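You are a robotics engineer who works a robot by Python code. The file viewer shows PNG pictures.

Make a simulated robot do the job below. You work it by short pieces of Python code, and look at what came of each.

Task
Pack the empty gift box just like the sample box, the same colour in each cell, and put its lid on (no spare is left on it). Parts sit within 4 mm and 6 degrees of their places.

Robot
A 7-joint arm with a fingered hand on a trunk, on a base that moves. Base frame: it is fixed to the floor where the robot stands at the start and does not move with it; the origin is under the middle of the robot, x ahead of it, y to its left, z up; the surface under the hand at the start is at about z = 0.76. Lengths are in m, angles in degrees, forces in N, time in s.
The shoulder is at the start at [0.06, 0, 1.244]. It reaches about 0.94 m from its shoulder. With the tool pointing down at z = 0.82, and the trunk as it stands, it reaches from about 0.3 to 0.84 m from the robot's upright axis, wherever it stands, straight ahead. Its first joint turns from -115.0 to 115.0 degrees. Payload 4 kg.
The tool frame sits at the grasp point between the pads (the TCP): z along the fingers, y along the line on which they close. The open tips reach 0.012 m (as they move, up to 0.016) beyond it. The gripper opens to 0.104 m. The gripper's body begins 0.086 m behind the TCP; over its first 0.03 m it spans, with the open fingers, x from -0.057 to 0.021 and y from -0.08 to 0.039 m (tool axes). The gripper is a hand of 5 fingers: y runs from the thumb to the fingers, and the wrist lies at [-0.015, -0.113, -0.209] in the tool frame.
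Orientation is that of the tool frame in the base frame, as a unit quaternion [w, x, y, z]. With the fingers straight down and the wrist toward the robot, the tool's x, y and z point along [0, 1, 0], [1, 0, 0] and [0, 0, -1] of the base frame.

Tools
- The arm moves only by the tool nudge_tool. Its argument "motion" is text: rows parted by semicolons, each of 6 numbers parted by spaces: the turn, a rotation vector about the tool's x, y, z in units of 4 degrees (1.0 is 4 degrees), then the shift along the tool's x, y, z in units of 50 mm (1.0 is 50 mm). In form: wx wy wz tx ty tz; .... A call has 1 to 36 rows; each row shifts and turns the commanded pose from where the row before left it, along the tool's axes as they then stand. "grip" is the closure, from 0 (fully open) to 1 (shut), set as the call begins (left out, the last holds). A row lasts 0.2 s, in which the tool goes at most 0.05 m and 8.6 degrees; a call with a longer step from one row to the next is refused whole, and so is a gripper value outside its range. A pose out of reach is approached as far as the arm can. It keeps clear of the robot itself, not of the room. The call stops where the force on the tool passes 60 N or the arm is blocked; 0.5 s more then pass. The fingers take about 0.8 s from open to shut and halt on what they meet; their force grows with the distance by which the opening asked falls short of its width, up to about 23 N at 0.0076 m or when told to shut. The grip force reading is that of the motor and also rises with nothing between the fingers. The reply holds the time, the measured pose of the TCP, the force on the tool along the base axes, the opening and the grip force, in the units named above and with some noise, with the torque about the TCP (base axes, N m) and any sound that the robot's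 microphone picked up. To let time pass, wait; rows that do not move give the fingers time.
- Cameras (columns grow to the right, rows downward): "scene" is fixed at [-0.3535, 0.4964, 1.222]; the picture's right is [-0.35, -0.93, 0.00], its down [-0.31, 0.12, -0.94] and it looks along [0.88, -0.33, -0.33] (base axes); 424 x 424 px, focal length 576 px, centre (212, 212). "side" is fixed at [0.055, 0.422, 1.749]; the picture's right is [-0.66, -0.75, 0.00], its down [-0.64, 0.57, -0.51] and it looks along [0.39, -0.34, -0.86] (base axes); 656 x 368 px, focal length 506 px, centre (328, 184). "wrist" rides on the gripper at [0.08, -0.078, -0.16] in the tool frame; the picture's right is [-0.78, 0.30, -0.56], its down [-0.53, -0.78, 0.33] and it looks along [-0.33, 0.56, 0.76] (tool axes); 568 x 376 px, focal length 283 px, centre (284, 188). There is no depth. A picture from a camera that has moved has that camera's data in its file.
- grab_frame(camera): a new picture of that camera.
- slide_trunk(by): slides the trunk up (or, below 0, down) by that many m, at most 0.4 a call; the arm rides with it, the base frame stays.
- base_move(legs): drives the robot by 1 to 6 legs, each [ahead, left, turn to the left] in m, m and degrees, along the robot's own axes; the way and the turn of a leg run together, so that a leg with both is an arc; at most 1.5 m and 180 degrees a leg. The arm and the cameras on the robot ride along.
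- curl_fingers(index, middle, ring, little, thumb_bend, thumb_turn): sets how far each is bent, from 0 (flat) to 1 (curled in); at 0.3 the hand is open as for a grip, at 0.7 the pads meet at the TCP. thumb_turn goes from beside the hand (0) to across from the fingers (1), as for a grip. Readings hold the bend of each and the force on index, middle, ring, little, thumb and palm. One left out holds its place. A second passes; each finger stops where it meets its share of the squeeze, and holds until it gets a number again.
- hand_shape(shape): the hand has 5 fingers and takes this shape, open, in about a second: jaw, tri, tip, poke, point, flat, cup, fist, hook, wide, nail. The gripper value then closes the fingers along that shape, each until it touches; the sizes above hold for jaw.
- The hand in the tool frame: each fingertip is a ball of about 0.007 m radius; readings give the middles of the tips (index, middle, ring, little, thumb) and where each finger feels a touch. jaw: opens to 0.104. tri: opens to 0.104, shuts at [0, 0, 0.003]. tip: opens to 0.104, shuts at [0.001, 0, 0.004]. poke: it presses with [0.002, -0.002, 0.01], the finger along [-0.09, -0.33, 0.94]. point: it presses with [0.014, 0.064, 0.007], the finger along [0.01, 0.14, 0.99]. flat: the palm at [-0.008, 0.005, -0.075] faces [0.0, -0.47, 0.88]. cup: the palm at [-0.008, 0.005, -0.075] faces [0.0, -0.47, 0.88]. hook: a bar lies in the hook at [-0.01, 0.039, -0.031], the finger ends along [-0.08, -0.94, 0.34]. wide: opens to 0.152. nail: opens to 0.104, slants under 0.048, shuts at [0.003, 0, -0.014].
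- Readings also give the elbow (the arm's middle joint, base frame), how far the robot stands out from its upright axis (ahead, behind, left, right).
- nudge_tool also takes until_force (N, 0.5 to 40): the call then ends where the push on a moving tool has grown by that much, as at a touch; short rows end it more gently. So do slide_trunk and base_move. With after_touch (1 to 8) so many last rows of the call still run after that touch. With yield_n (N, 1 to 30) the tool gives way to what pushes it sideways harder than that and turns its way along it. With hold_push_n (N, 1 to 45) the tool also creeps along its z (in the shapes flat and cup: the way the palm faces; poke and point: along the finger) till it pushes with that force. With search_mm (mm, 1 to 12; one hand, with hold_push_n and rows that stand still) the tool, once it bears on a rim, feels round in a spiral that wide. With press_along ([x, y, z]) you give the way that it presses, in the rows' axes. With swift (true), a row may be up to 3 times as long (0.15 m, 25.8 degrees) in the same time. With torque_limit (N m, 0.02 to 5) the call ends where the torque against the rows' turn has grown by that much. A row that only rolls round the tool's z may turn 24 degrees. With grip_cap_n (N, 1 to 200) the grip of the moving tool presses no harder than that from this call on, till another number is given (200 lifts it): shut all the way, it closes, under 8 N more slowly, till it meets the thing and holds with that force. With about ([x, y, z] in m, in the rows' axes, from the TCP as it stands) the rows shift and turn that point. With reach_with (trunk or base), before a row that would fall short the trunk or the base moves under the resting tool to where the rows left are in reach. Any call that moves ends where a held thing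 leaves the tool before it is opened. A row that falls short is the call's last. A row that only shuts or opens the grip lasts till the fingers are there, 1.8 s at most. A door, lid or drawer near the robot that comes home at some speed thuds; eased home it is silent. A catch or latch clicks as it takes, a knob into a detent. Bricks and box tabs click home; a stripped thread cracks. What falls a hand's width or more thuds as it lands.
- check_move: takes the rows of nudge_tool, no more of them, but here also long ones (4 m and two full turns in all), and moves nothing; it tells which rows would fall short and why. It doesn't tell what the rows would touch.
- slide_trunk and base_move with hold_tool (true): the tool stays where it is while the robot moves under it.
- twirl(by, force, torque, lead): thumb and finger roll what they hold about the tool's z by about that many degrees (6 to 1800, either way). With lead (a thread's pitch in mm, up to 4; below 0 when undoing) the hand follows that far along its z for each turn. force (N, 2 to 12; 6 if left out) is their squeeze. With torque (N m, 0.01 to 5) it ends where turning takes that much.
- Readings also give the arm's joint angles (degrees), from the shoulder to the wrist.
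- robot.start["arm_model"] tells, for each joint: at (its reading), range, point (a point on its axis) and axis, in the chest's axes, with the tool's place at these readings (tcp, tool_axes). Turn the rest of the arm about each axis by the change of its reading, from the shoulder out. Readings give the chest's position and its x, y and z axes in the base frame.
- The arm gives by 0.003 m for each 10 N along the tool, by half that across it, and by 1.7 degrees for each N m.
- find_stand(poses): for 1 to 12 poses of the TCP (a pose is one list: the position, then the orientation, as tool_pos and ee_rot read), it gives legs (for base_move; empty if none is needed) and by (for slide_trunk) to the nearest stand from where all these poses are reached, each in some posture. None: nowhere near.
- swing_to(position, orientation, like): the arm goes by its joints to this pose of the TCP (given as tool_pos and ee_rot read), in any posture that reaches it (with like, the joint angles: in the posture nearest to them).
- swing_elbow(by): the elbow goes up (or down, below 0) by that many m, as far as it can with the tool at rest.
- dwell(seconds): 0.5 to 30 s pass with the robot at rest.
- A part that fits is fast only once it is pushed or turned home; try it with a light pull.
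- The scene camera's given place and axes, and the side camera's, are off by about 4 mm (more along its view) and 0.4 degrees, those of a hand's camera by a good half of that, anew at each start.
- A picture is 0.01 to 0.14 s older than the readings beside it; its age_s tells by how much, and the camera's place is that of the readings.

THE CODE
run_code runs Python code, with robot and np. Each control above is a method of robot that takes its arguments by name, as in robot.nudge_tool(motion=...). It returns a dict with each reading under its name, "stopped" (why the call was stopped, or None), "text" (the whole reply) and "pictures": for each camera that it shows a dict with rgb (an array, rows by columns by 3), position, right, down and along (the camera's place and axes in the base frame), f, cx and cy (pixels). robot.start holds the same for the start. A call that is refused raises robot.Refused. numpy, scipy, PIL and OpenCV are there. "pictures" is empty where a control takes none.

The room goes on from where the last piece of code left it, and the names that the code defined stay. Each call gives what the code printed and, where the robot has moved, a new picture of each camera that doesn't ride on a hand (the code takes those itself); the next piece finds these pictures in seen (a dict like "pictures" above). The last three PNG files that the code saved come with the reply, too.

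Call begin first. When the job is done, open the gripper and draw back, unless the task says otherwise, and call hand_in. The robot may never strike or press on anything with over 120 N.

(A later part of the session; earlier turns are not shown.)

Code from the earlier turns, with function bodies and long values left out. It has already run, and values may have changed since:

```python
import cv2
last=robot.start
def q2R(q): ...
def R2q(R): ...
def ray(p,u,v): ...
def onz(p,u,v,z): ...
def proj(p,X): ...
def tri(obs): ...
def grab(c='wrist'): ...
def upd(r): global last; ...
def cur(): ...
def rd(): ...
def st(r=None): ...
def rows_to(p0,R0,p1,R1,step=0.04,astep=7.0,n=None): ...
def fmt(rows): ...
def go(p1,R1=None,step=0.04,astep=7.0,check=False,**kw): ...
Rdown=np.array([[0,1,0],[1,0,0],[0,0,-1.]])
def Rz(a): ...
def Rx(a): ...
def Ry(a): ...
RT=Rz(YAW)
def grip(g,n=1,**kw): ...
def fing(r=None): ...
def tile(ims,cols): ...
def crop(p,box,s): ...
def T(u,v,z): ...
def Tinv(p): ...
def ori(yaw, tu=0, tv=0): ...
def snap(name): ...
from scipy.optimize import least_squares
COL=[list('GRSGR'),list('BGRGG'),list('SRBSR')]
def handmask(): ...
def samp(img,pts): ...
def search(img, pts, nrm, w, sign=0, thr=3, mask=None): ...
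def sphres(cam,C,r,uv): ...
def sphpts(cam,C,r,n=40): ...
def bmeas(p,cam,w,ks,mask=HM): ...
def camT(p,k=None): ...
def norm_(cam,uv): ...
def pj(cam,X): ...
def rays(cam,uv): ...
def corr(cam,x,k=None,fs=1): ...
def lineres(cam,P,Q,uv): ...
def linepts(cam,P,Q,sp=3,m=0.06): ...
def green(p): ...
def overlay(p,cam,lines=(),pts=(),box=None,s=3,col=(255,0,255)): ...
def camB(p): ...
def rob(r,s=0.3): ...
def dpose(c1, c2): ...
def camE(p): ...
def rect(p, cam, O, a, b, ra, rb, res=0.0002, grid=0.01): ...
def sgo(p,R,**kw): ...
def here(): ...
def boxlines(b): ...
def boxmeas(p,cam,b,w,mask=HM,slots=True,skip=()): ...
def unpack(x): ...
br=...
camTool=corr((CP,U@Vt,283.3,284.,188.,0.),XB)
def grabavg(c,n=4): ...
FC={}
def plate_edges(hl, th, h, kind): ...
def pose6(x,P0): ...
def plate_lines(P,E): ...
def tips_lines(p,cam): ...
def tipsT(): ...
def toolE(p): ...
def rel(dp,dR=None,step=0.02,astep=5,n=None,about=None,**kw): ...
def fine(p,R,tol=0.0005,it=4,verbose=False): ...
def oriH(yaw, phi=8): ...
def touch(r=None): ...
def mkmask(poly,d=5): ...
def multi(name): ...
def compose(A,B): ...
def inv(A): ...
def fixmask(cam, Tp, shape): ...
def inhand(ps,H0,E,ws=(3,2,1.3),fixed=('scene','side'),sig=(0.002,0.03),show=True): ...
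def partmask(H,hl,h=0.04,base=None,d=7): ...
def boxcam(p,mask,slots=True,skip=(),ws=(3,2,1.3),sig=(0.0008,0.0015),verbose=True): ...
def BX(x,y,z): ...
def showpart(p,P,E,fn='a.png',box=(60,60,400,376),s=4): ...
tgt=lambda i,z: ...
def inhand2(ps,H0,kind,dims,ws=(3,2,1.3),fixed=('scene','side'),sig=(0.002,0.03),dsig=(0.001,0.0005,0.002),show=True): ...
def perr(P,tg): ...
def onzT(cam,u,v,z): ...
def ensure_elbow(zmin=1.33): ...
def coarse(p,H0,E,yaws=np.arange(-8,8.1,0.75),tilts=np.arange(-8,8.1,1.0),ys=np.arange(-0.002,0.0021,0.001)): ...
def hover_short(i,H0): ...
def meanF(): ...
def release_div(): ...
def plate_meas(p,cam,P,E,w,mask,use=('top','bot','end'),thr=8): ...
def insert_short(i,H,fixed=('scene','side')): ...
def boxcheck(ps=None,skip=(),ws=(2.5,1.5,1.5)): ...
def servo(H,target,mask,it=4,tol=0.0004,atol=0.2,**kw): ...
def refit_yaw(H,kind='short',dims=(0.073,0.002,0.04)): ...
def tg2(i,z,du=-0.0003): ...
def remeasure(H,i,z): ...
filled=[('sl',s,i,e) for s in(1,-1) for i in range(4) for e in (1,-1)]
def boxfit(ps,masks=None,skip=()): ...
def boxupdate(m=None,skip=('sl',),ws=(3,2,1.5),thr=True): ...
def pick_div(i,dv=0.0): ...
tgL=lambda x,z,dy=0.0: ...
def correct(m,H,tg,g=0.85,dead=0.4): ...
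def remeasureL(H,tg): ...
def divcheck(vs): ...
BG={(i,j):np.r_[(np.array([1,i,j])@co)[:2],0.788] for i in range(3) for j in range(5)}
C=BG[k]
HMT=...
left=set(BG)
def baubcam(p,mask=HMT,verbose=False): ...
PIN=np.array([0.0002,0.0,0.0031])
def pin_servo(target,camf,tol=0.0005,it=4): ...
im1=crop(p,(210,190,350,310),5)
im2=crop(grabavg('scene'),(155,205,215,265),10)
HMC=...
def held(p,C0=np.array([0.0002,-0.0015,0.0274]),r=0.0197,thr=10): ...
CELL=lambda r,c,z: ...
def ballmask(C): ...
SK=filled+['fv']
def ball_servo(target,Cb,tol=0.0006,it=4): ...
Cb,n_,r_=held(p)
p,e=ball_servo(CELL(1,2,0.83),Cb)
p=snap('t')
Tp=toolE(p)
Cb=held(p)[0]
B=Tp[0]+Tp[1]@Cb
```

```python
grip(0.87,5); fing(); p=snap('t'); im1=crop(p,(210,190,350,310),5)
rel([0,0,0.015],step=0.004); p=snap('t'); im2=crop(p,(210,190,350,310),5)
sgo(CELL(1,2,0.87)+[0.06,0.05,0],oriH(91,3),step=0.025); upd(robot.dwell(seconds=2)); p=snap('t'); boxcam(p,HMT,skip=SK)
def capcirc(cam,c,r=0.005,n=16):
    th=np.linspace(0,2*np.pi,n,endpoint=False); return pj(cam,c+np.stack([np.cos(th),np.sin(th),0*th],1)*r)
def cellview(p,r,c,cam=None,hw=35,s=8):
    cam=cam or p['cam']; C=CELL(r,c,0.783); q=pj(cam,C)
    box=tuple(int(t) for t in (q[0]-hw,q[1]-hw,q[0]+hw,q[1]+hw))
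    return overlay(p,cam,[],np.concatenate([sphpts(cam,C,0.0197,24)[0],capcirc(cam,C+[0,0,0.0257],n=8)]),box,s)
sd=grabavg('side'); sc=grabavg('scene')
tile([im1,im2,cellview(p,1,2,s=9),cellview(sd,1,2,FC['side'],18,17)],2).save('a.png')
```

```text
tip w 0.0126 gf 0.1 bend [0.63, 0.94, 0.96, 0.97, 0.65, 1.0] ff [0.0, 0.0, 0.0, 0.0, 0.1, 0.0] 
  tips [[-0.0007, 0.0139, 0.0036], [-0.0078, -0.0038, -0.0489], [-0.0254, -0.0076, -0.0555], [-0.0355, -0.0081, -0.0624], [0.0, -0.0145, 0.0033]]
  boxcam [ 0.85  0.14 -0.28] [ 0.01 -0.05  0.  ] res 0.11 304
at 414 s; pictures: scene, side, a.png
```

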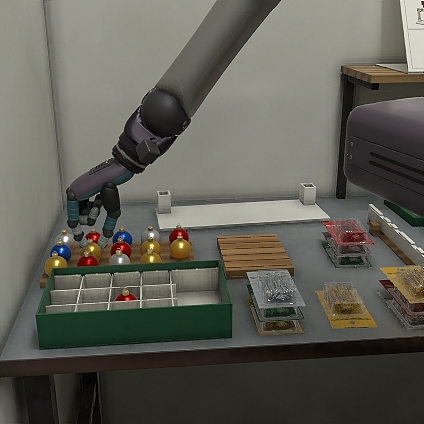

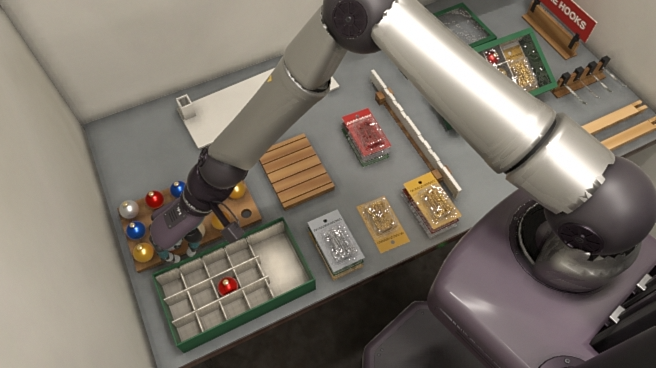

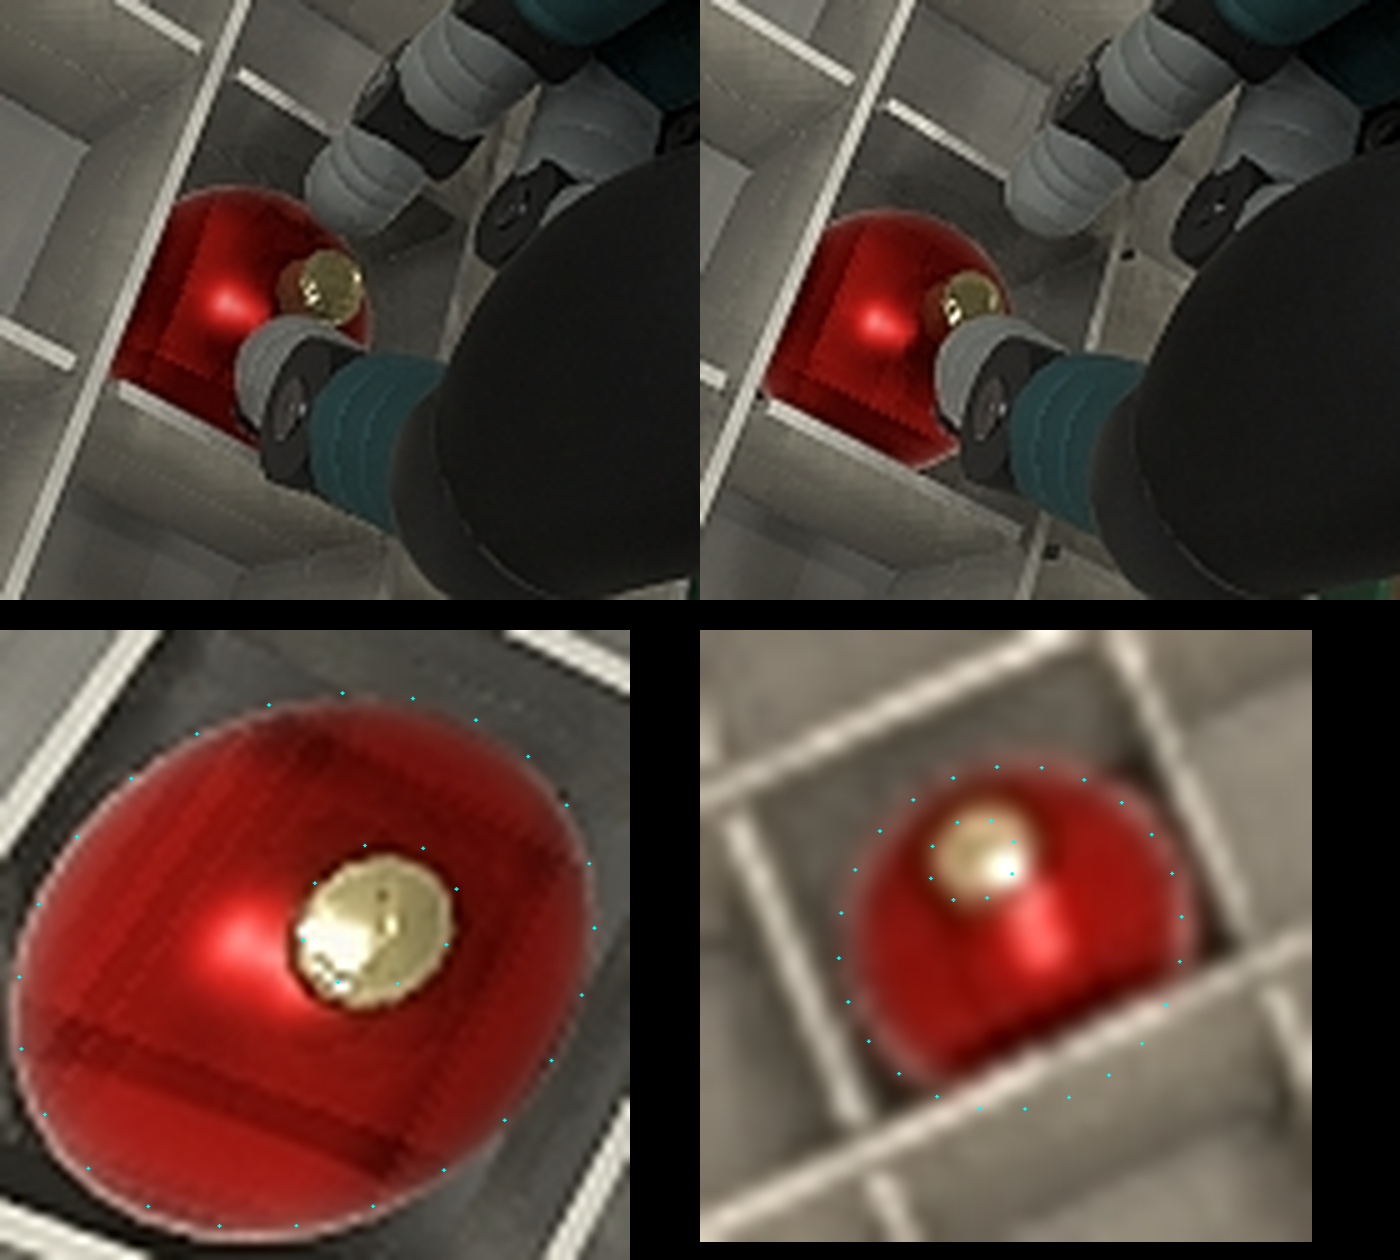

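```python
def pick_ball(k,R=None,dz=0.0241,check=True):
    C=BG[k]; R=oriH(70,3) if R is None else R
    off=RT.T@R@PIN
    grip(0.83,2,grip_cap_n=4)
    sgo(np.array([C[0],C[1],0.875]),R); sgo(C+[0,0,0.036]-off,R,step=0.015)
    p,e=pin_servo(C+[0,0,0.034],baubcam)
    r=rel([0,0,-0.034+dz+e[2]],step=0.002,until_force=1.5)
    p=snap('t'); baubcam(p); Tp=toolE(p); d=Tp[0]+Tp[1]@PIN-C; print('pin rel',(d*1000).round(1))
    if np.abs(d[:2]).max()>0.0013 or abs(d[2]-dz)>0.0006:
        rel((np.array([0,0,dz])-d)*[0.7,0.7,0.9],step=0.002)
        p=snap('t'); baubcam(p); Tp=toolE(p); d=Tp[0]+Tp[1]@PIN-C; print('pin rel',(d*1000).round(1))
    grip(1.0,7,grip_cap_n=4); print('w',last['gripper_width'],last['finger forces'],touch())
    if not (0.003<last['gripper_width']<0.010): fing(); raise Exception('bad pinch')
    rel([0,0,0.010],step=0.002); rel([0,0,0.05],step=0.01)
    p=snap('t'); Cb,n_,r_=held(p,thr=6); print('held',(Cb*1000).round(1),n_,round(r_,2),'w',last['gripper_width'],touch())
    if last['gripper_width']<0.003: raise Exception('lost')
    left.discard(k)
    return Cb,crop(p,(210,190,350,310),3.5)
def place_ball(r,c,Cb,R=None,off=(0,0,0),opn=0.87):
    R=oriH(91,3) if R is None else R; off=np.array(off,float)
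    o=RT.T@R@Cb
    sgo(CELL(r,c,0.848)-o+off,R,step=0.025)
    p=snap('t'); C2,n_,r_=held(p,Cb,thr=6); print('held',(C2*1000).round(1),n_,round(r_,2),'w',last['gripper_width'])
    if last['gripper_width']<0.003: raise Exception('lost')
    if np.linalg.norm(C2-Cb)>0.002: raise Exception('ball moved in hand')
    Cb=(Cb+C2)/2
    p,e=ball_servo(CELL(r,c,0.83)+off,Cb)
    q=rel([0,0,0.790-(0.83-e[2])],step=0.005,until_force=1.8)
    p=snap('t'); boxcam(p,ballmask(Cb),skip=SK,verbose=False); Tp=toolE(p); B=Tp[0]+Tp[1]@Cb; d=CELL(r,c,0.7835)+off-B; print('to go',(d*1000).round(1))
    if d[2]<-0.009: raise Exception('stopped high')
    dxy=d[:2]*0.7 if np.abs(d[:2]).max()>0.0009 else np.zeros(2)
    if dxy.any(): rel([dxy[0],dxy[1],-0.002],step=0.002); d[2]+=0.002
    q=rel([0,0,d[2]-0.0015],step=0.001,until_force=1.2)
    p=snap('t'); boxcam(p,ballmask(Cb),skip=SK,verbose=False); Tp=toolE(p); B=Tp[0]+Tp[1]@Cb; print('ball rel cell',((B-CELL(r,c,0.7835))*1000).round(1),meanF(),touch())
    if B[2]>0.7858: raise Exception('not down')
    grip(opn,5); rel([0,0,0.015],step=0.004); rel([0,0,0.05],step=0.025)
    sd=grabavg('side',2); p=snap('t'); boxcam(p,HMT,skip=SK,verbose=False)
    return cellview(p,r,c,hw=30,s=7)
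ims=[]
for k,(r,c) in (((0,3),(1,3)),((0,2),(1,1))):
    Cb,im=pick_ball(k); ims+=[im,place_ball(r,c,Cb)]; here()
tile(ims,2).save('a.png')
```

```text
pin err [ 0.07  0.24 -0.14]
pin rel [-0.5 -0.6 23.9]
w 0.0034 [6.2, 0.0, 0.0, 0.1, 4.1, 0.0] ['touch: [[0.0016, 0.0075, 0.0081], -, -, -, [-0.0002, -0.0045, 0.0039]]']
held [ 0.6 -3.  27.1] 36 0.14 w 0.0035 ['touch: [[-0.0013, 0.0058, 0.0049], -, -, -, [0.0003, -0.0061, 0.0058]]']
held [ 0.6 -3.1 27.1] 39 0.17 w 0.0035
ball err [0.18 0.3  0.51]
to go [ 0.2  0.3 -6.7]
STOPPED stopped in row 9: the force on the tool changed by as much as was asked; the commanded pose now lies on the row's line, as far along as the tool got
ball rel cell [-0.8 -1.2  1. ] [-0.43, -0.41, 0.07] ['touch: [[0.0, 0.006, 0.0048], -, -, -, [-0.0006, -0.0056, 0.0046]]']
at [0.3406 0.4029 0.8762] yaw,tv,tu [91.3  0.1  3.1] J [12.0, 74.9, 45.6, 104.4, -133.5, 6.4, 56.1] elb [0.4  0.04 1.33] F [-0.4, 0.6, 0.6] w 0.0146 gf 0.1 
pin err [-0.29 -0.42 -0.07]
pin rel [ 0.8  1.5 24.3]
pin rel [ 0.4 -0.3 23.4]
w 0.0081 [3.5, 0.0, 0.0, 0.0, 3.7, 0.0] ['touch: [[0.0001, 0.0069, 0.005], -, -, -, [-0.0004, -0.0051, 0.0056]]']
held [ 1.3 -0.5 27.2] 39 0.08 w 0.0075 ['touch: [[0.0009, 0.0065, 0.0045], -, -, -, [0.0009, -0.0056, 0.0055]]']
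held [ 1.2 -0.8 27.2] 36 0.13 w 0.0084
ball err [-0.27 -0.06  0.67]
to go [-0.1  0.1 -7.5]
STOPPED stopped in row 9: the force on the tool changed by as much as was asked; the commanded pose now lies on the row's line, as far along as the tool got
ball rel cell [-0.3 -0.5  0.6] [-0.2, -0.2, 0.35] ['touch: [[0.0011, 0.0057, 0.0047], -, -, -, [-0.0005, -0.0046, 0.0048]]']
at [0.3409 0.4989 0.8762] yaw,tv,tu [91.2 -0.1  2.6] J [-7.5, 72.3, 37.3, 90.6, -111.9, 1.1, 49.6] elb [0.36 0.15 1.35] F [-0.8, 0.3, 0.0] w 0.0136 gf 0.0
at 472 s; pictures: scene, side, a.png
```

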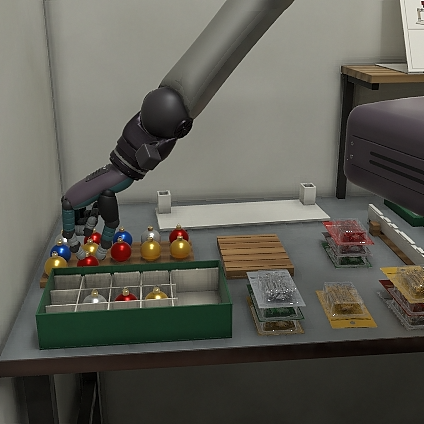

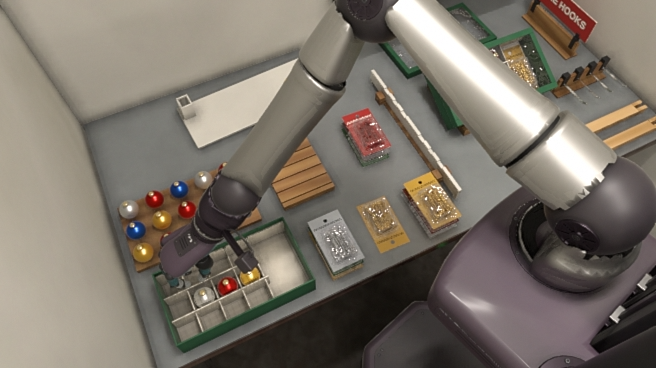

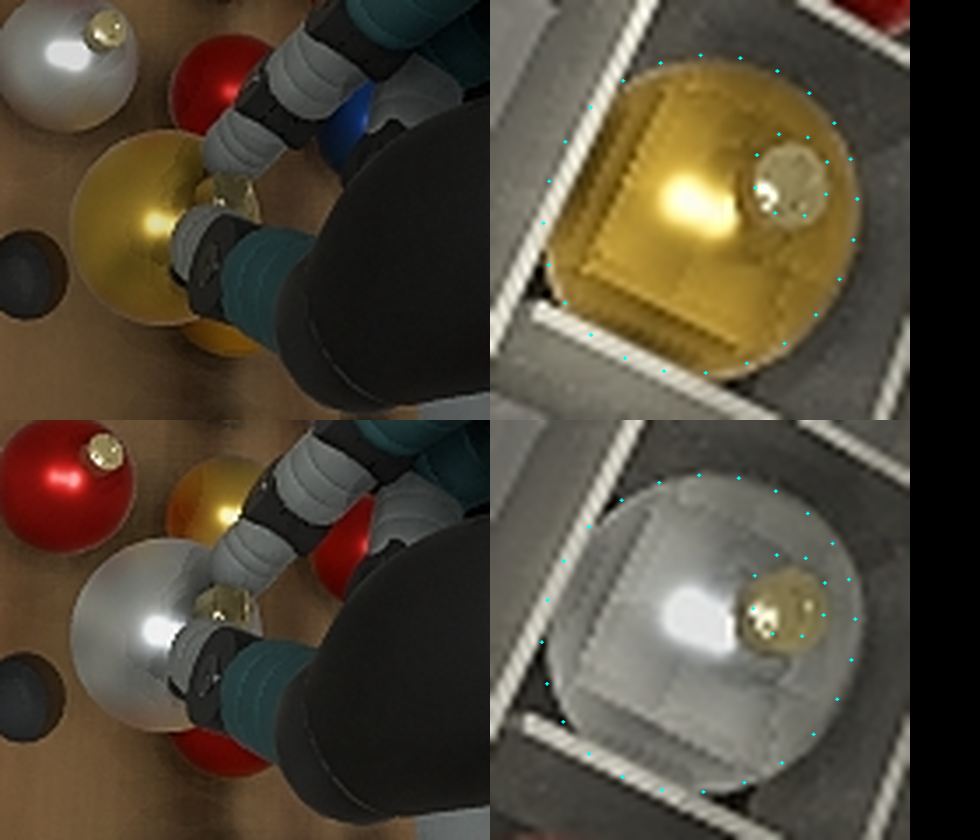

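```python
ims=[]
for k,(r,c) in (((1,4),(0,1)),((2,4),(0,3)),((2,3),(0,2))):
    print(k,COL[k[0]][k[1]],'->',r,c)
    Cb,im=pick_ball(k,dz=0.0245); ims+=[im,place_ball(r,c,Cb)]; here()
tile(ims,2).save('a.png')
```

```text
(1, 4) G -> 0 1
pin err [ 0.39 -0.21 -0.2 ]
pin rel [-0.3  0.3 24.9]
w 0.0038 [3.9, 0.0, 0.0, 0.0, 4.4, 0.1] ['touch: [[-0.0002, 0.0059, 0.0042], -, -, -, [-0.0012, -0.0052, 0.0053]]']
held [ 0.1 -1.  27.2] 38 0.33 w 0.0038 ['touch: [[-0.0001, 0.0056, 0.004], -, -, -, [-0.0021, -0.0033, 0.0036]]']
held [ 0.3 -1.2 27.3] 37 0.12 w 0.0038
ball err [-0.19 -0.14  0.43]
to go [ 0.1 -0.4 -7. ]
STOPPED stopped in row 9: the force on the tool changed by as much as was asked; the commanded pose now lies on the row's line, as far along as the tool got
ball rel cell [0.3 0.9 0.6] [0.31, -0.08, 0.51] ['touch: [[0.0007, 0.0063, 0.0042], -, -, -, [-0.0012, -0.0053, 0.0049]]']
at [0.3866 0.4982 0.8749] yaw,tv,tu [90.5  0.1  2.5] J [-14.9, 68.8, 22.5, 83.6, -114.8, -12.2, 61.6] elb [0.34 0.19 1.37] F [1.4, 0.5, 0.8] w 0.0129 gf 0.1 
(2, 4) R -> 0 3
pin err [0.01 0.11 0.51]
pin rel [ 0.1 -0.7 24.9]
w 0.0006 [6.8, 0.0, 0.1, 0.0, 5.3, 0.1] ['touch: [[0.0017, 0.0036, 0.0059], -, -, -, [0.0008, -0.0049, 0.0031]]']
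tip w 0.0006 gf 4.4 bend [0.65, 0.98, 0.99, 1.0, 0.68, 1.0] ff [6.8, 0.0, 0.1, 0.0, 5.3, 0.1] 
  tips [[0.0008, 0.0087, 0.0048], [-0.0086, -0.0037, -0.056], [-0.0253, -0.0066, -0.0623], [-0.036, -0.0057, -0.0675], [0.0, -0.0118, 0.0029]]
Traceback (most recent call last):
  File "code73", line 4, in <module>
    Cb,im=pick_ball(k,dz=0.0245); ims+=[im,place_ball(r,c,Cb)]; here()
          ~~~~~~~~~^^^^^^^^^^^^^
  File "code72", line 14, in pick_ball
    if not (0.003<last['gripper_width']<0.010): fing(); raise Exception('bad pinch')
                                                        ^^^^^^^^^^^^^^^^^^^^^^^^^^^^
Exception: bad pinch
at 512 s; pictures: scene, side
```

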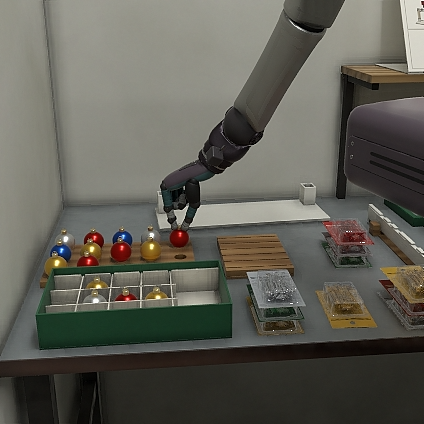

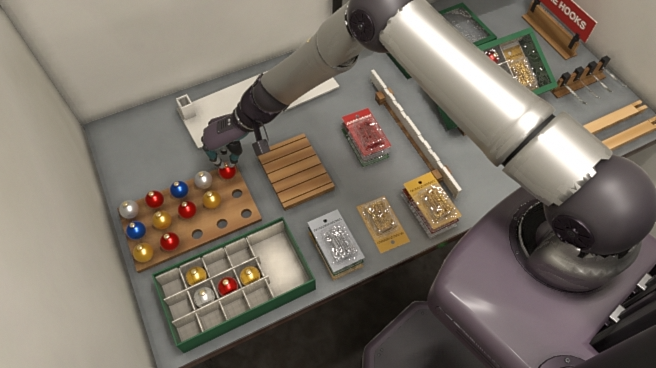

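```python
p=snap('t'); fing(); print(touch(),meanF())
tile([crop(p,(210,190,350,310),6),crop(grabavg('scene'),(150,200,210,260),12),ims[1]],2).save('a.png')
```

```text
tip w 0.0006 gf 3.7 bend [0.65, 0.98, 0.99, 1.0, 0.68, 1.0] ff [6.9, 0.0, 0.0, 0.0, 5.2, 0.1] 
  tips [[0.0008, 0.0087, 0.0048], [-0.0086, -0.0037, -0.056], [-0.0253, -0.0066, -0.0623], [-0.036, -0.0057, -0.0675], [0.0, -0.0118, 0.0029]]
['touch: [[0.0013, 0.0043, 0.0069], -, -, -, [0.0005, -0.0066, 0.0026]]'] [0.52, 1.34, 2.03]
at 512 s; pictures: scene, side, a.png
```

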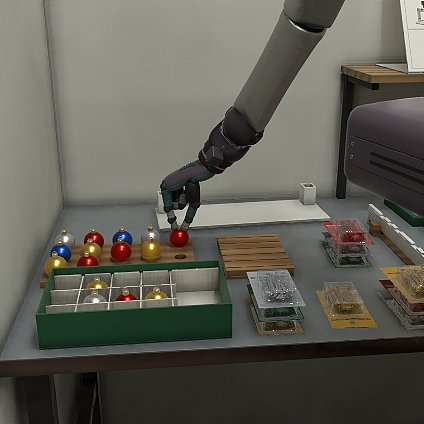

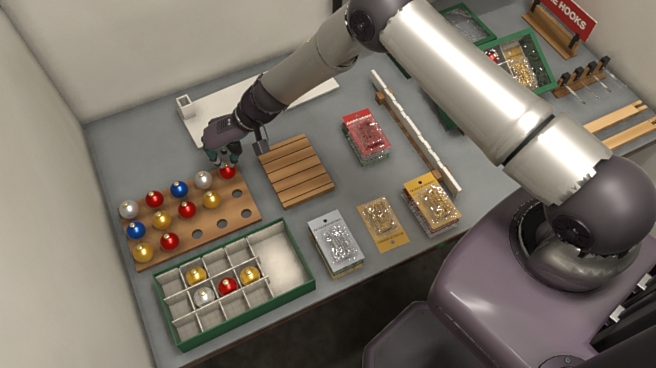

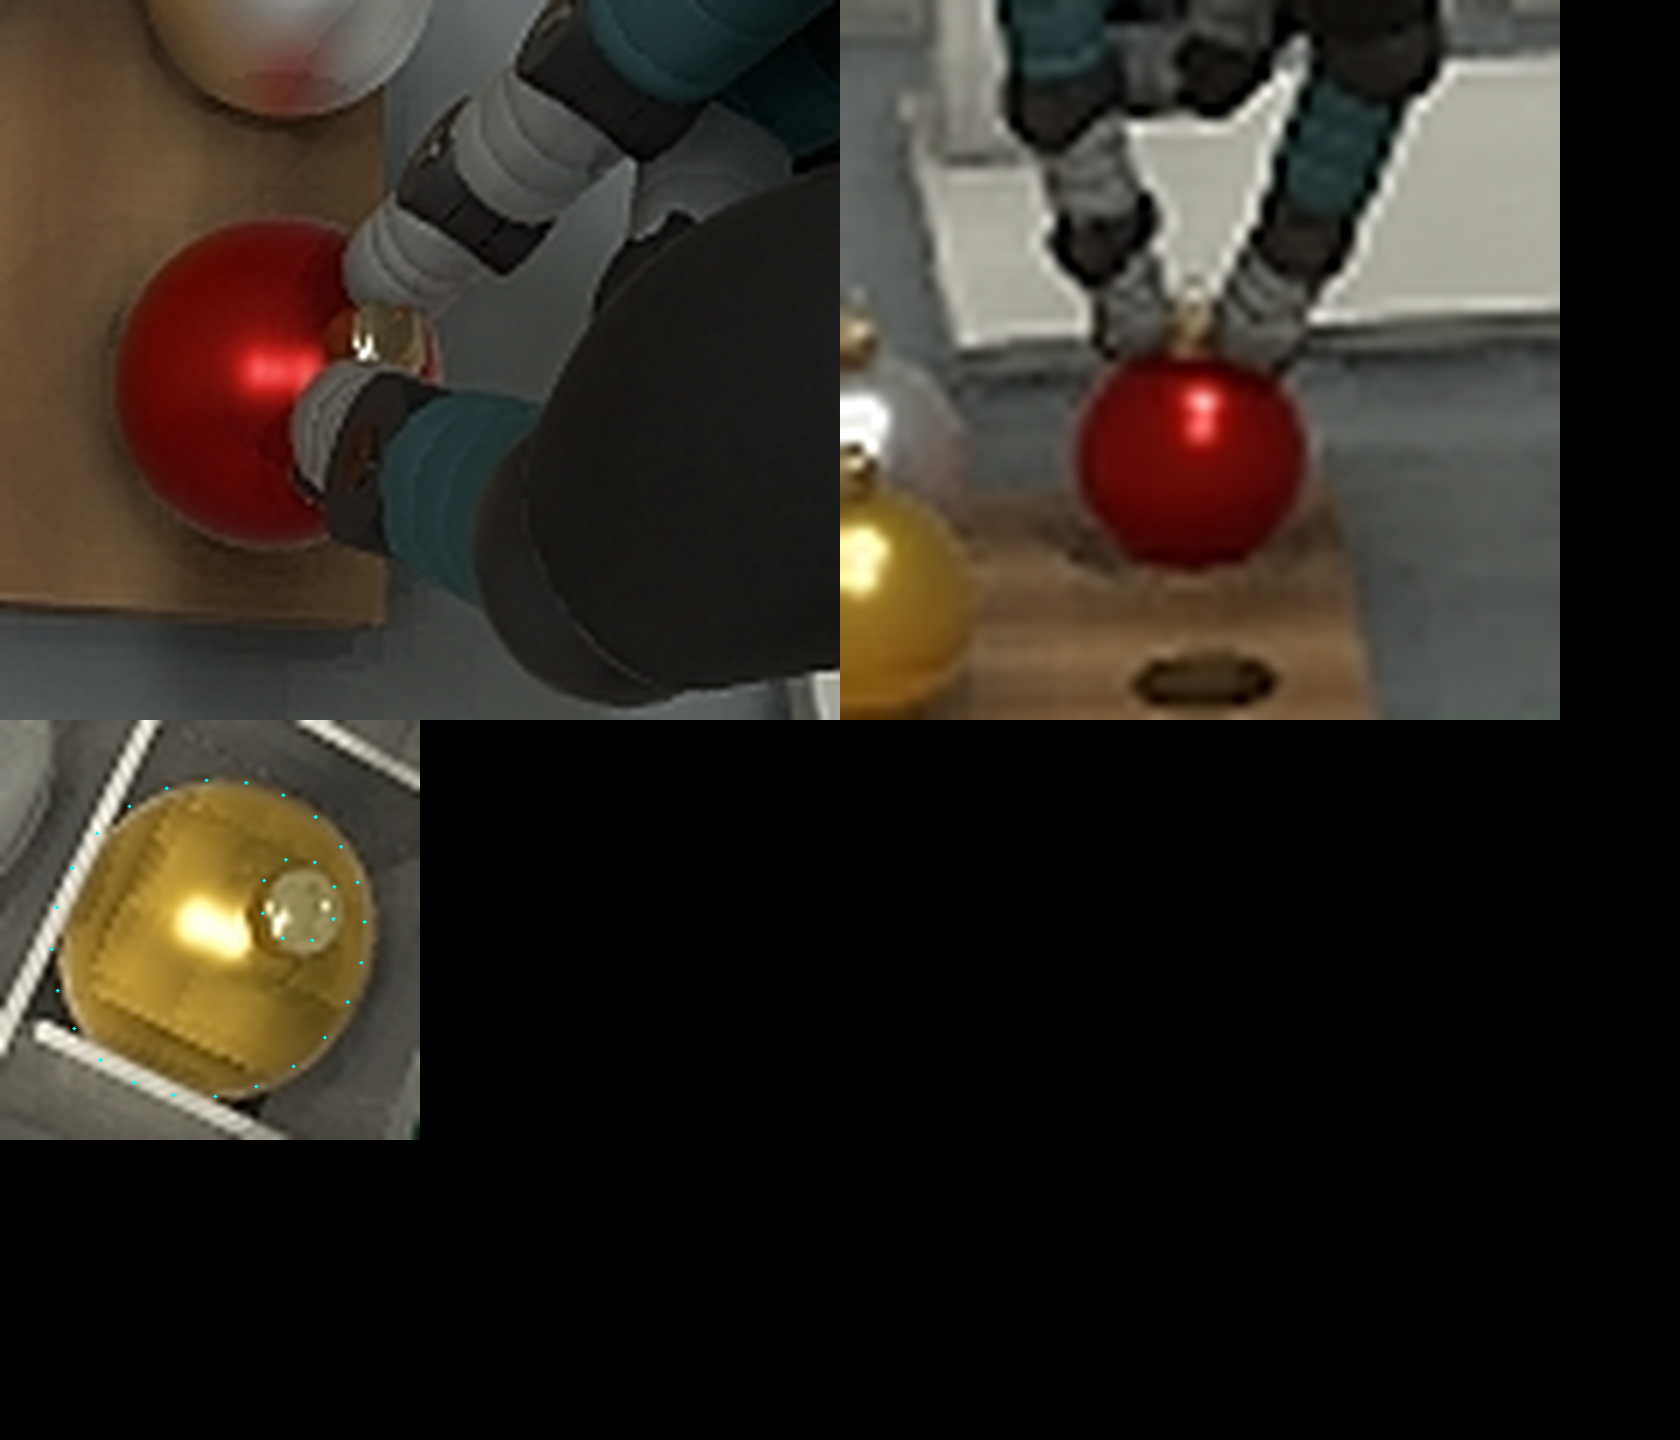

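```python
def gap():
    t=np.array(last['fingertips']); return float(np.linalg.norm(t[0]-t[4]))
def lift_ball(k):
    rel([0,0,0.010],step=0.002); rel([0,0,0.05],step=0.01)
    p=snap('t'); Cb,n_,r_=held(p,thr=6); print('held',(Cb*1000).round(1),n_,round(r_,2),'gap %.4f'%gap(),touch())
    if gap()<0.017: raise Exception('lost')
    left.discard(k)
    return Cb,crop(p,(210,190,350,310),3.5)
def pick_ball(k,R=None,dz=0.0245):
    C=BG[k]; R=oriH(70,3) if R is None else R
    off=RT.T@R@PIN
    grip(0.83,2,grip_cap_n=4)
    sgo(np.array([C[0],C[1],0.875]),R); sgo(C+[0,0,0.036]-off,R,step=0.015)
    p,e=pin_servo(C+[0,0,0.034],baubcam)
    r=rel([0,0,-0.034+dz+e[2]],step=0.002,until_force=1.5)
    p=snap('t'); baubcam(p); Tp=toolE(p); d=Tp[0]+Tp[1]@PIN-C; print('pin rel',(d*1000).round(1))
    if np.abs(d[:2]).max()>0.0013 or abs(d[2]-dz)>0.0007:
        rel((np.array([0,0,dz])-d)*[0.7,0.7,0.8],step=0.002)
        p=snap('t'); baubcam(p); Tp=toolE(p); d=Tp[0]+Tp[1]@PIN-C; print('pin rel',(d*1000).round(1))
    grip(1.0,7,grip_cap_n=4); print('gap %.4f'%gap(),last['finger forces'],touch())
    if not (0.018<gap()<0.027): fing(); raise Exception('bad pinch')
    return lift_ball(k)
def place_ball(r,c,Cb,R=None,off=(0,0,0),opn=0.87):
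    R=oriH(91,3) if R is None else R; off=np.array(off,float)
    o=RT.T@R@Cb
    sgo(CELL(r,c,0.848)-o+off,R,step=0.025)
    p=snap('t'); C2,n_,r_=held(p,Cb,thr=6); print('held',(C2*1000).round(1),n_,round(r_,2),'gap %.4f'%gap())
    if gap()<0.017: raise Exception('lost')
    if np.linalg.norm(C2-Cb)>0.002: raise Exception('ball moved in hand')
    Cb=(Cb+C2)/2
    p,e=ball_servo(CELL(r,c,0.83)+off,Cb)
    q=rel([0,0,0.790-(0.83-e[2])],step=0.005,until_force=1.8)
    p=snap('t'); boxcam(p,ballmask(Cb),skip=SK,verbose=False); Tp=toolE(p); B=Tp[0]+Tp[1]@Cb; d=CELL(r,c,0.7835)+off-B; print('to go',(d*1000).round(1),touch())
    if d[2]<-0.009: raise Exception('stopped high')
    dxy=d[:2]*0.7 if np.abs(d[:2]).max()>0.0009 else np.zeros(2)
    if dxy.any(): rel([dxy[0],dxy[1],-0.002],step=0.002); d[2]+=0.002
    q=rel([0,0,d[2]-0.0005],step=0.001,until_force=1.2)
    p=snap('t'); boxcam(p,ballmask(Cb),skip=SK,verbose=False); Tp=toolE(p); B=Tp[0]+Tp[1]@Cb; print('ball rel cell',((B-CELL(r,c,0.7835))*1000).round(1),meanF(),touch())
    if B[2]>0.7858: raise Exception('not down')
    grip(opn,5); rel([0,0,0.015],step=0.004); rel([0,0,0.05],step=0.025)
    p=snap('t'); boxcam(p,HMT,skip=SK,verbose=False)
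    return cellview(p,r,c,hw=30,s=7)
Cb,im=lift_ball((2,4)); ims=[im,place_ball(0,3,Cb)]
Cb,im=pick_ball((2,3)); ims+=[im,place_ball(0,2,Cb)]; here()
tile(ims,2).save('a.png')
```

```text
held [ 1.1 -2.9 27.3] 40 0.19 gap 0.0206 ['touch: [[0.0011, 0.003, 0.005], -, -, -, [-0.0002, -0.0068, 0.0039]]']
held [ 0.9 -2.9 27.3] 38 0.27 gap 0.0206
ball err [-0.25  0.27  0.4 ]
to go [-0.4 -0.2 -6.6] ['touch: [[0.0009, 0.0042, 0.0048], -, -, -, [-0.0002, -0.0064, 0.0044]]']
STOPPED stopped in row 8: the force on the tool changed by as much as was asked; the commanded pose now lies on the row's line, as far along as the tool got
ball rel cell [0.3 0.7 0.7] [-0.18, -0.27, 0.18] ['touch: [[0.0004, 0.0033, 0.005], -, -, -, [-0.0009, -0.0062, 0.0038]]']
pin err [-0.28 -0.33 -0.65]
pin rel [ 0.8  0.2 24.4]
gap 0.0215 [4.6, 0.1, 0.1, 0.1, 5.8, 0.0] ['touch: [[-0.0002, 0.0052, 0.0046], -, -, -, [-0.001, -0.0057, 0.006]]']
held [ 1.  -1.3 27.2] 37 0.09 gap 0.0193 ['touch: [[-0.0002, 0.0047, 0.0032], -, -, -, [-0.0008, -0.0044, 0.0052]]']
held [ 1.  -1.3 27.2] 38 0.12 gap 0.0193
ball err [-0.35 -0.24 -0.24]
to go [-0.4 -0.5 -6.8] ['touch: [[0.0001, 0.0045, 0.0042], -, -, -, [0.0003, -0.0045, 0.0047]]']
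STOPPED stopped in row 8: the force on the tool changed by as much as was asked; the commanded pose now lies on the row's line, as far along as the tool got
ball rel cell [0.6 1.1 0.6] [-0.15, -0.6, 1.48] ['touch: [[-0.0001, 0.0051, 0.0038], -, -, -, [-0.0003, -0.006, 0.0057]]']
at [0.3891 0.4525 0.875 ] yaw,tv,tu [90.8  0.3  3.1] J [-6.9, 68.4, 26.2, 90.4, -106.5, -11.1, 46.4] elb [0.36 0.14 1.37] F [0.4, -0.1, 0.0] w 0.0124 gf 0.1
at 559 s; pictures: scene, side, a.png
```

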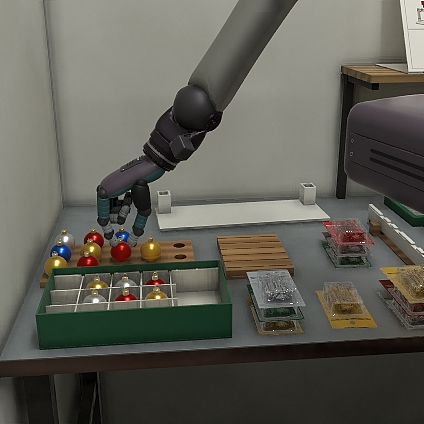

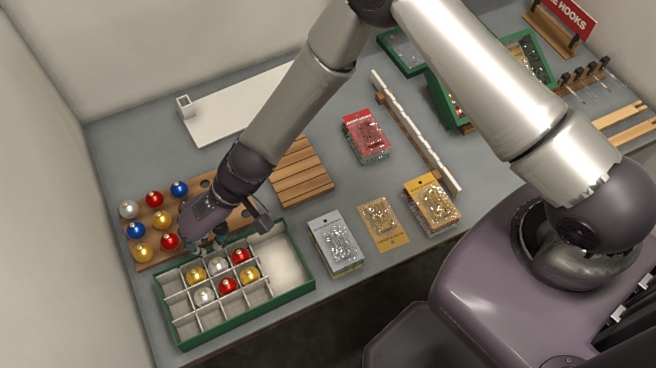

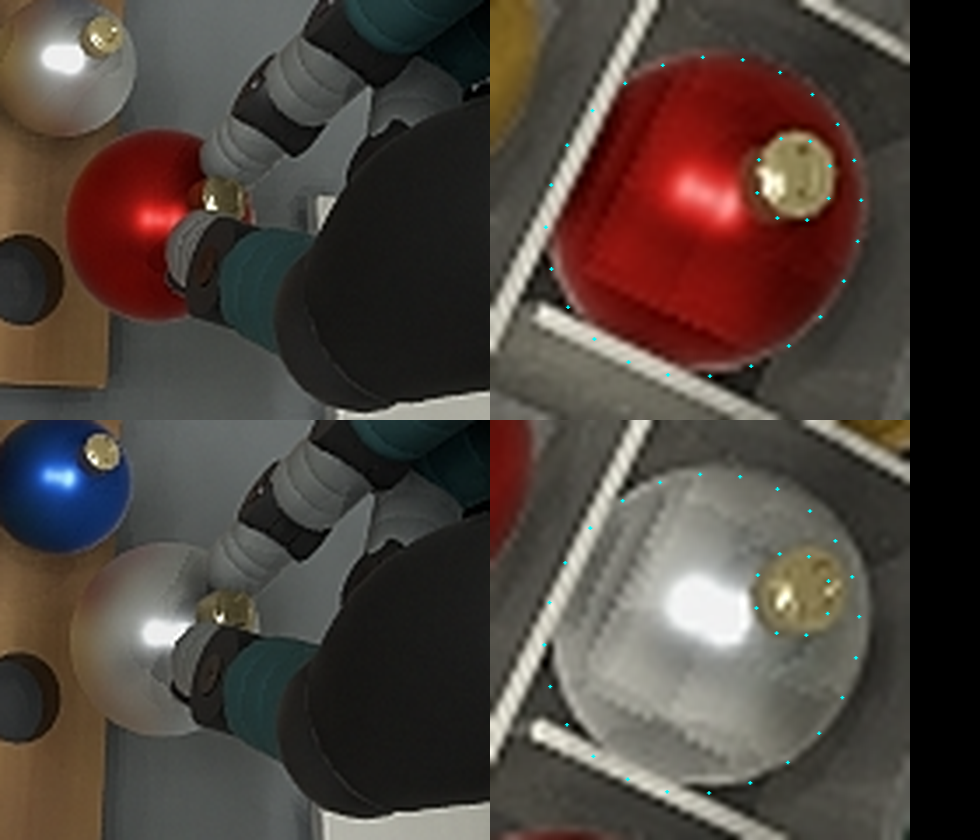

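```python
ims=[]
for k,(r,c) in (((1,3),(2,2)),((1,2),(2,1))):
    print(k,COL[k[0]][k[1]],'->',r,c)
    Cb,im=pick_ball(k); ims+=[im,place_ball(r,c,Cb)]; here()
tile(ims,2).save('a.png')
```

```text
(1, 3) G -> 2 2
pin err [-0.19  0.34 -0.61]
pin rel [ 0.1 -0.3 24.5]
gap 0.0207 [5.9, 0.0, 0.0, 0.0, 4.3, 0.0] ['touch: [[-0.0002, 0.0046, 0.0048], -, -, -, [0.0, -0.006, 0.0038]]']
held [ 0.8 -1.8 27.2] 39 0.25 gap 0.0202 ['touch: [[0.0003, 0.0045, 0.0055], -, -, -, [-0.0003, -0.006, 0.0043]]']
held [ 0.7 -2.6 27.2] 39 0.21 gap 0.0194
ball err [-0.27 -0.01  0.18]
to go [-0.3 -0.2 -6.3] ['touch: [[0.0004, 0.0046, 0.0047], -, -, -, [-0.0001, -0.0064, 0.004]]']
ball rel cell [ 0.5 -0.1 -0.1] [-0.08, -0.12, 1.35] ['touch: [[-0.0003, 0.0052, 0.0053], -, -, -, [-0.0011, -0.0064, 0.0038]]']
at [0.2919 0.4503 0.8737] yaw,tv,tu [91.1 -0.1  3. ] J [11.0, 85.5, 57.9, 104.7, -126.4, 22.3, 44.2] elb [0.41 0.05 1.26] F [-0.2, -1.0, 0.1] w 0.0145 gf 0.1 
(1, 2) R -> 2 1
pin err [-0.42 -0.15 -3.03]
pin rel [ 0.  -0.5 24.5]
gap 0.0229 [3.9, 0.1, 0.0, 0.1, 4.2, 0.0] ['touch: [[-0.001, 0.0066, 0.0036], -, -, -, [0.0001, -0.0043, 0.0038]]']
held [ 0.9 -0.1 27.2] 37 0.18 gap 0.0229 ['touch: [[-0.0003, 0.006, 0.0046], -, -, -, [0.0003, -0.0029, 0.0039]]']
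held [ 1.1 -0.4 27.4] 39 0.26 gap 0.0198
ball err [-0.48 -0.44  0.88]
to go [ 1.   0.  -6.3] ['touch: [[0.0008, 0.0048, 0.005], -, -, -, [0.0004, -0.0046, 0.0046]]']
ball rel cell [0.5 1.2 0.1] [0.09, -0.21, 1.11] ['touch: [[0.001, 0.0057, 0.0043], -, -, -, [-0.0004, -0.0044, 0.004]]']
at [0.2928 0.4964 0.8755] yaw,tv,tu [91.2 -0.1  2.8] J [2.0, 85.5, 55.3, 96.1, -122.8, 19.6, 45.4] elb [0.4  0.1  1.28] F [0.2, -1.3, -0.3] w 0.012 gf 0.1
at 614 s; pictures: scene, side, a.png
```

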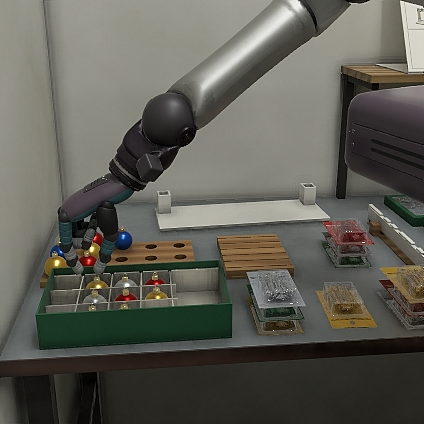

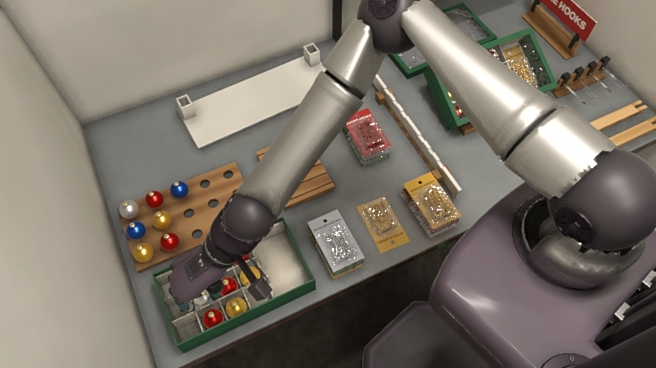

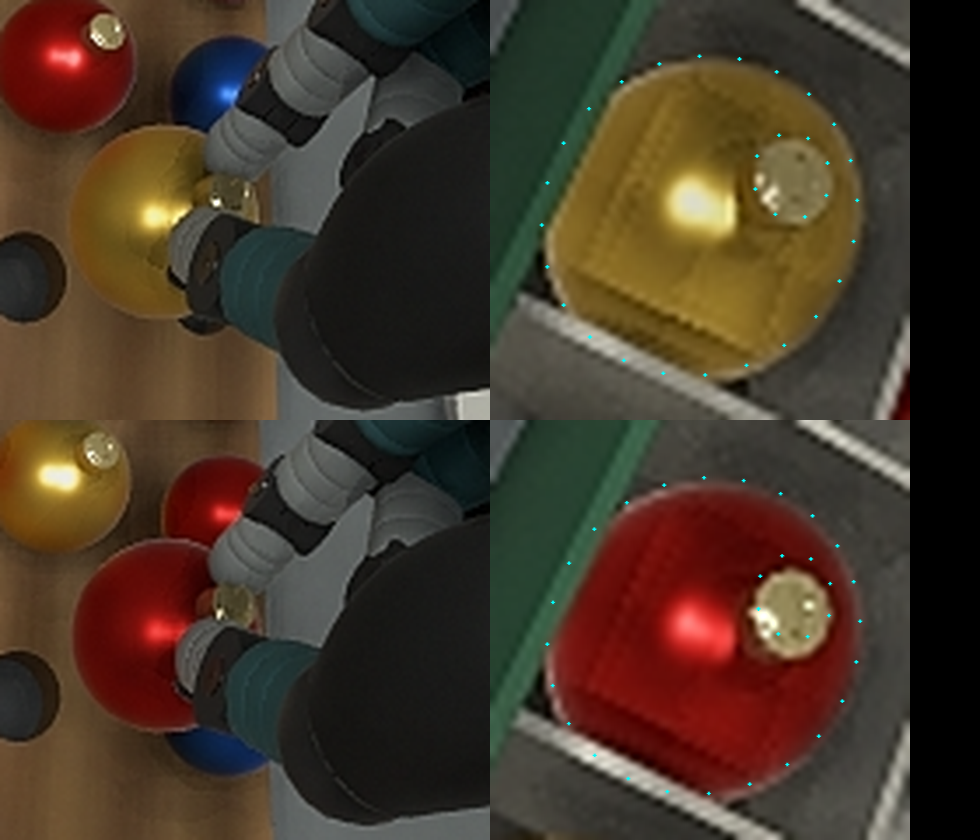

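```python
def oriR(yaw,phi=3,roll=10): return RT@Rz(yaw)@Ry(-phi)@Rx(roll)@Rdown
HANDPTS=[((0.003,0.028,-0.033),0.009),((0.012,0.028,-0.085),0.012),((-0.01,0.033,-0.035),0.009),((0.086,-0.084,-0.169),0.026),((-0.015,-0.113,-0.209),0.055),((0.012,-0.035,-0.08),0.016),((0,0.016,0.003),0.008),((-0.045,0.025,-0.085),0.012)]
def wallclear(p,R):
    Rt=RT.T@R; return [round(0.6225+0.0065*((p+Rt@np.array(x))[0]-0.25)-(p+Rt@np.array(x))[1]-r,3) for x,r in HANDPTS]
C=BG[2,0]; Rw=oriR(42); print(C,wallclear(C+[0,0,0.027],Rw))
for r_ in range(3): print(wallclear(CELL(r_,0,0.81),oriH(38,3)))
grip(0.83,2,grip_cap_n=4)
sgo((0.55,0.50,0.88),Rw); here()
print(go(T(C[0],C[1],0.815),Rw,check=True))
sgo((C[0],C[1]-0.015,0.86),Rw,step=0.015,until_force=3); sgo((C[0],C[1],0.845),Rw,step=0.005,until_force=3); here()
p=snap('t'); baubcam(p,verbose=True)
overlay(p,p['cam'],[],sphpts(p['cam'],C,0.0197,40)[0],(100,100,400,376),4).save('a.png')
crop(grabavg('side'),(60,100,260,280),6).save('b.png')
```

```text
[0.5949 0.5818 0.788 ] [np.float64(0.019), np.float64(0.018), np.float64(0.025), np.float64(0.038), np.float64(0.108), np.float64(0.055), np.float64(0.024), np.float64(0.061)]
[np.float64(0.048), np.float64(0.04), np.float64(0.055), np.float64(0.038), np.float64(0.108), np.float64(0.074), np.float64(0.058), np.float64(0.087)]
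[np.float64(0.049), np.float64(0.04), np.float64(0.056), np.float64(0.039), np.float64(0.109), np.float64(0.075), np.float64(0.058), np.float64(0.087)]
[np.float64(0.049), np.float64(0.041), np.float64(0.057), np.float64(0.039), np.float64(0.109), np.float64(0.075), np.float64(0.059), np.float64(0.088)]
at [0.5488 0.5001 0.8801] yaw,tv,tu [41.6  4.5  9.6] J [4.9, 91.4, 60.0, 65.3, -107.8, 25.9, 57.7] elb [0.4  0.08 1.24] F [-0.3, 0.1, 0.9] w 0.0152 gf 0.1 
every row is in reach
fingertips at the last pose, as now bent (base frame): [[0.744, 0.408, 0.812], [0.732, 0.383, 0.859], [0.737, 0.366, 0.864], [0.741, 0.354, 0.869], [0.715, 0.394, 0.811]]
at [0.5954 0.5832 0.8451] yaw,tv,tu [41.8  4.2  9.7] J [-14.2, 103.7, 71.5, 26.2, -82.9, 28.0, 20.1] elb [0.35 0.19 1.17] F [-0.2, 0.3, 0.5] w 0.0152 gf 0.0 
  baubcam 4 [ 0.78 -0.75  0.15]
at 624 s; pictures: scene, side, a.png, b.png
```

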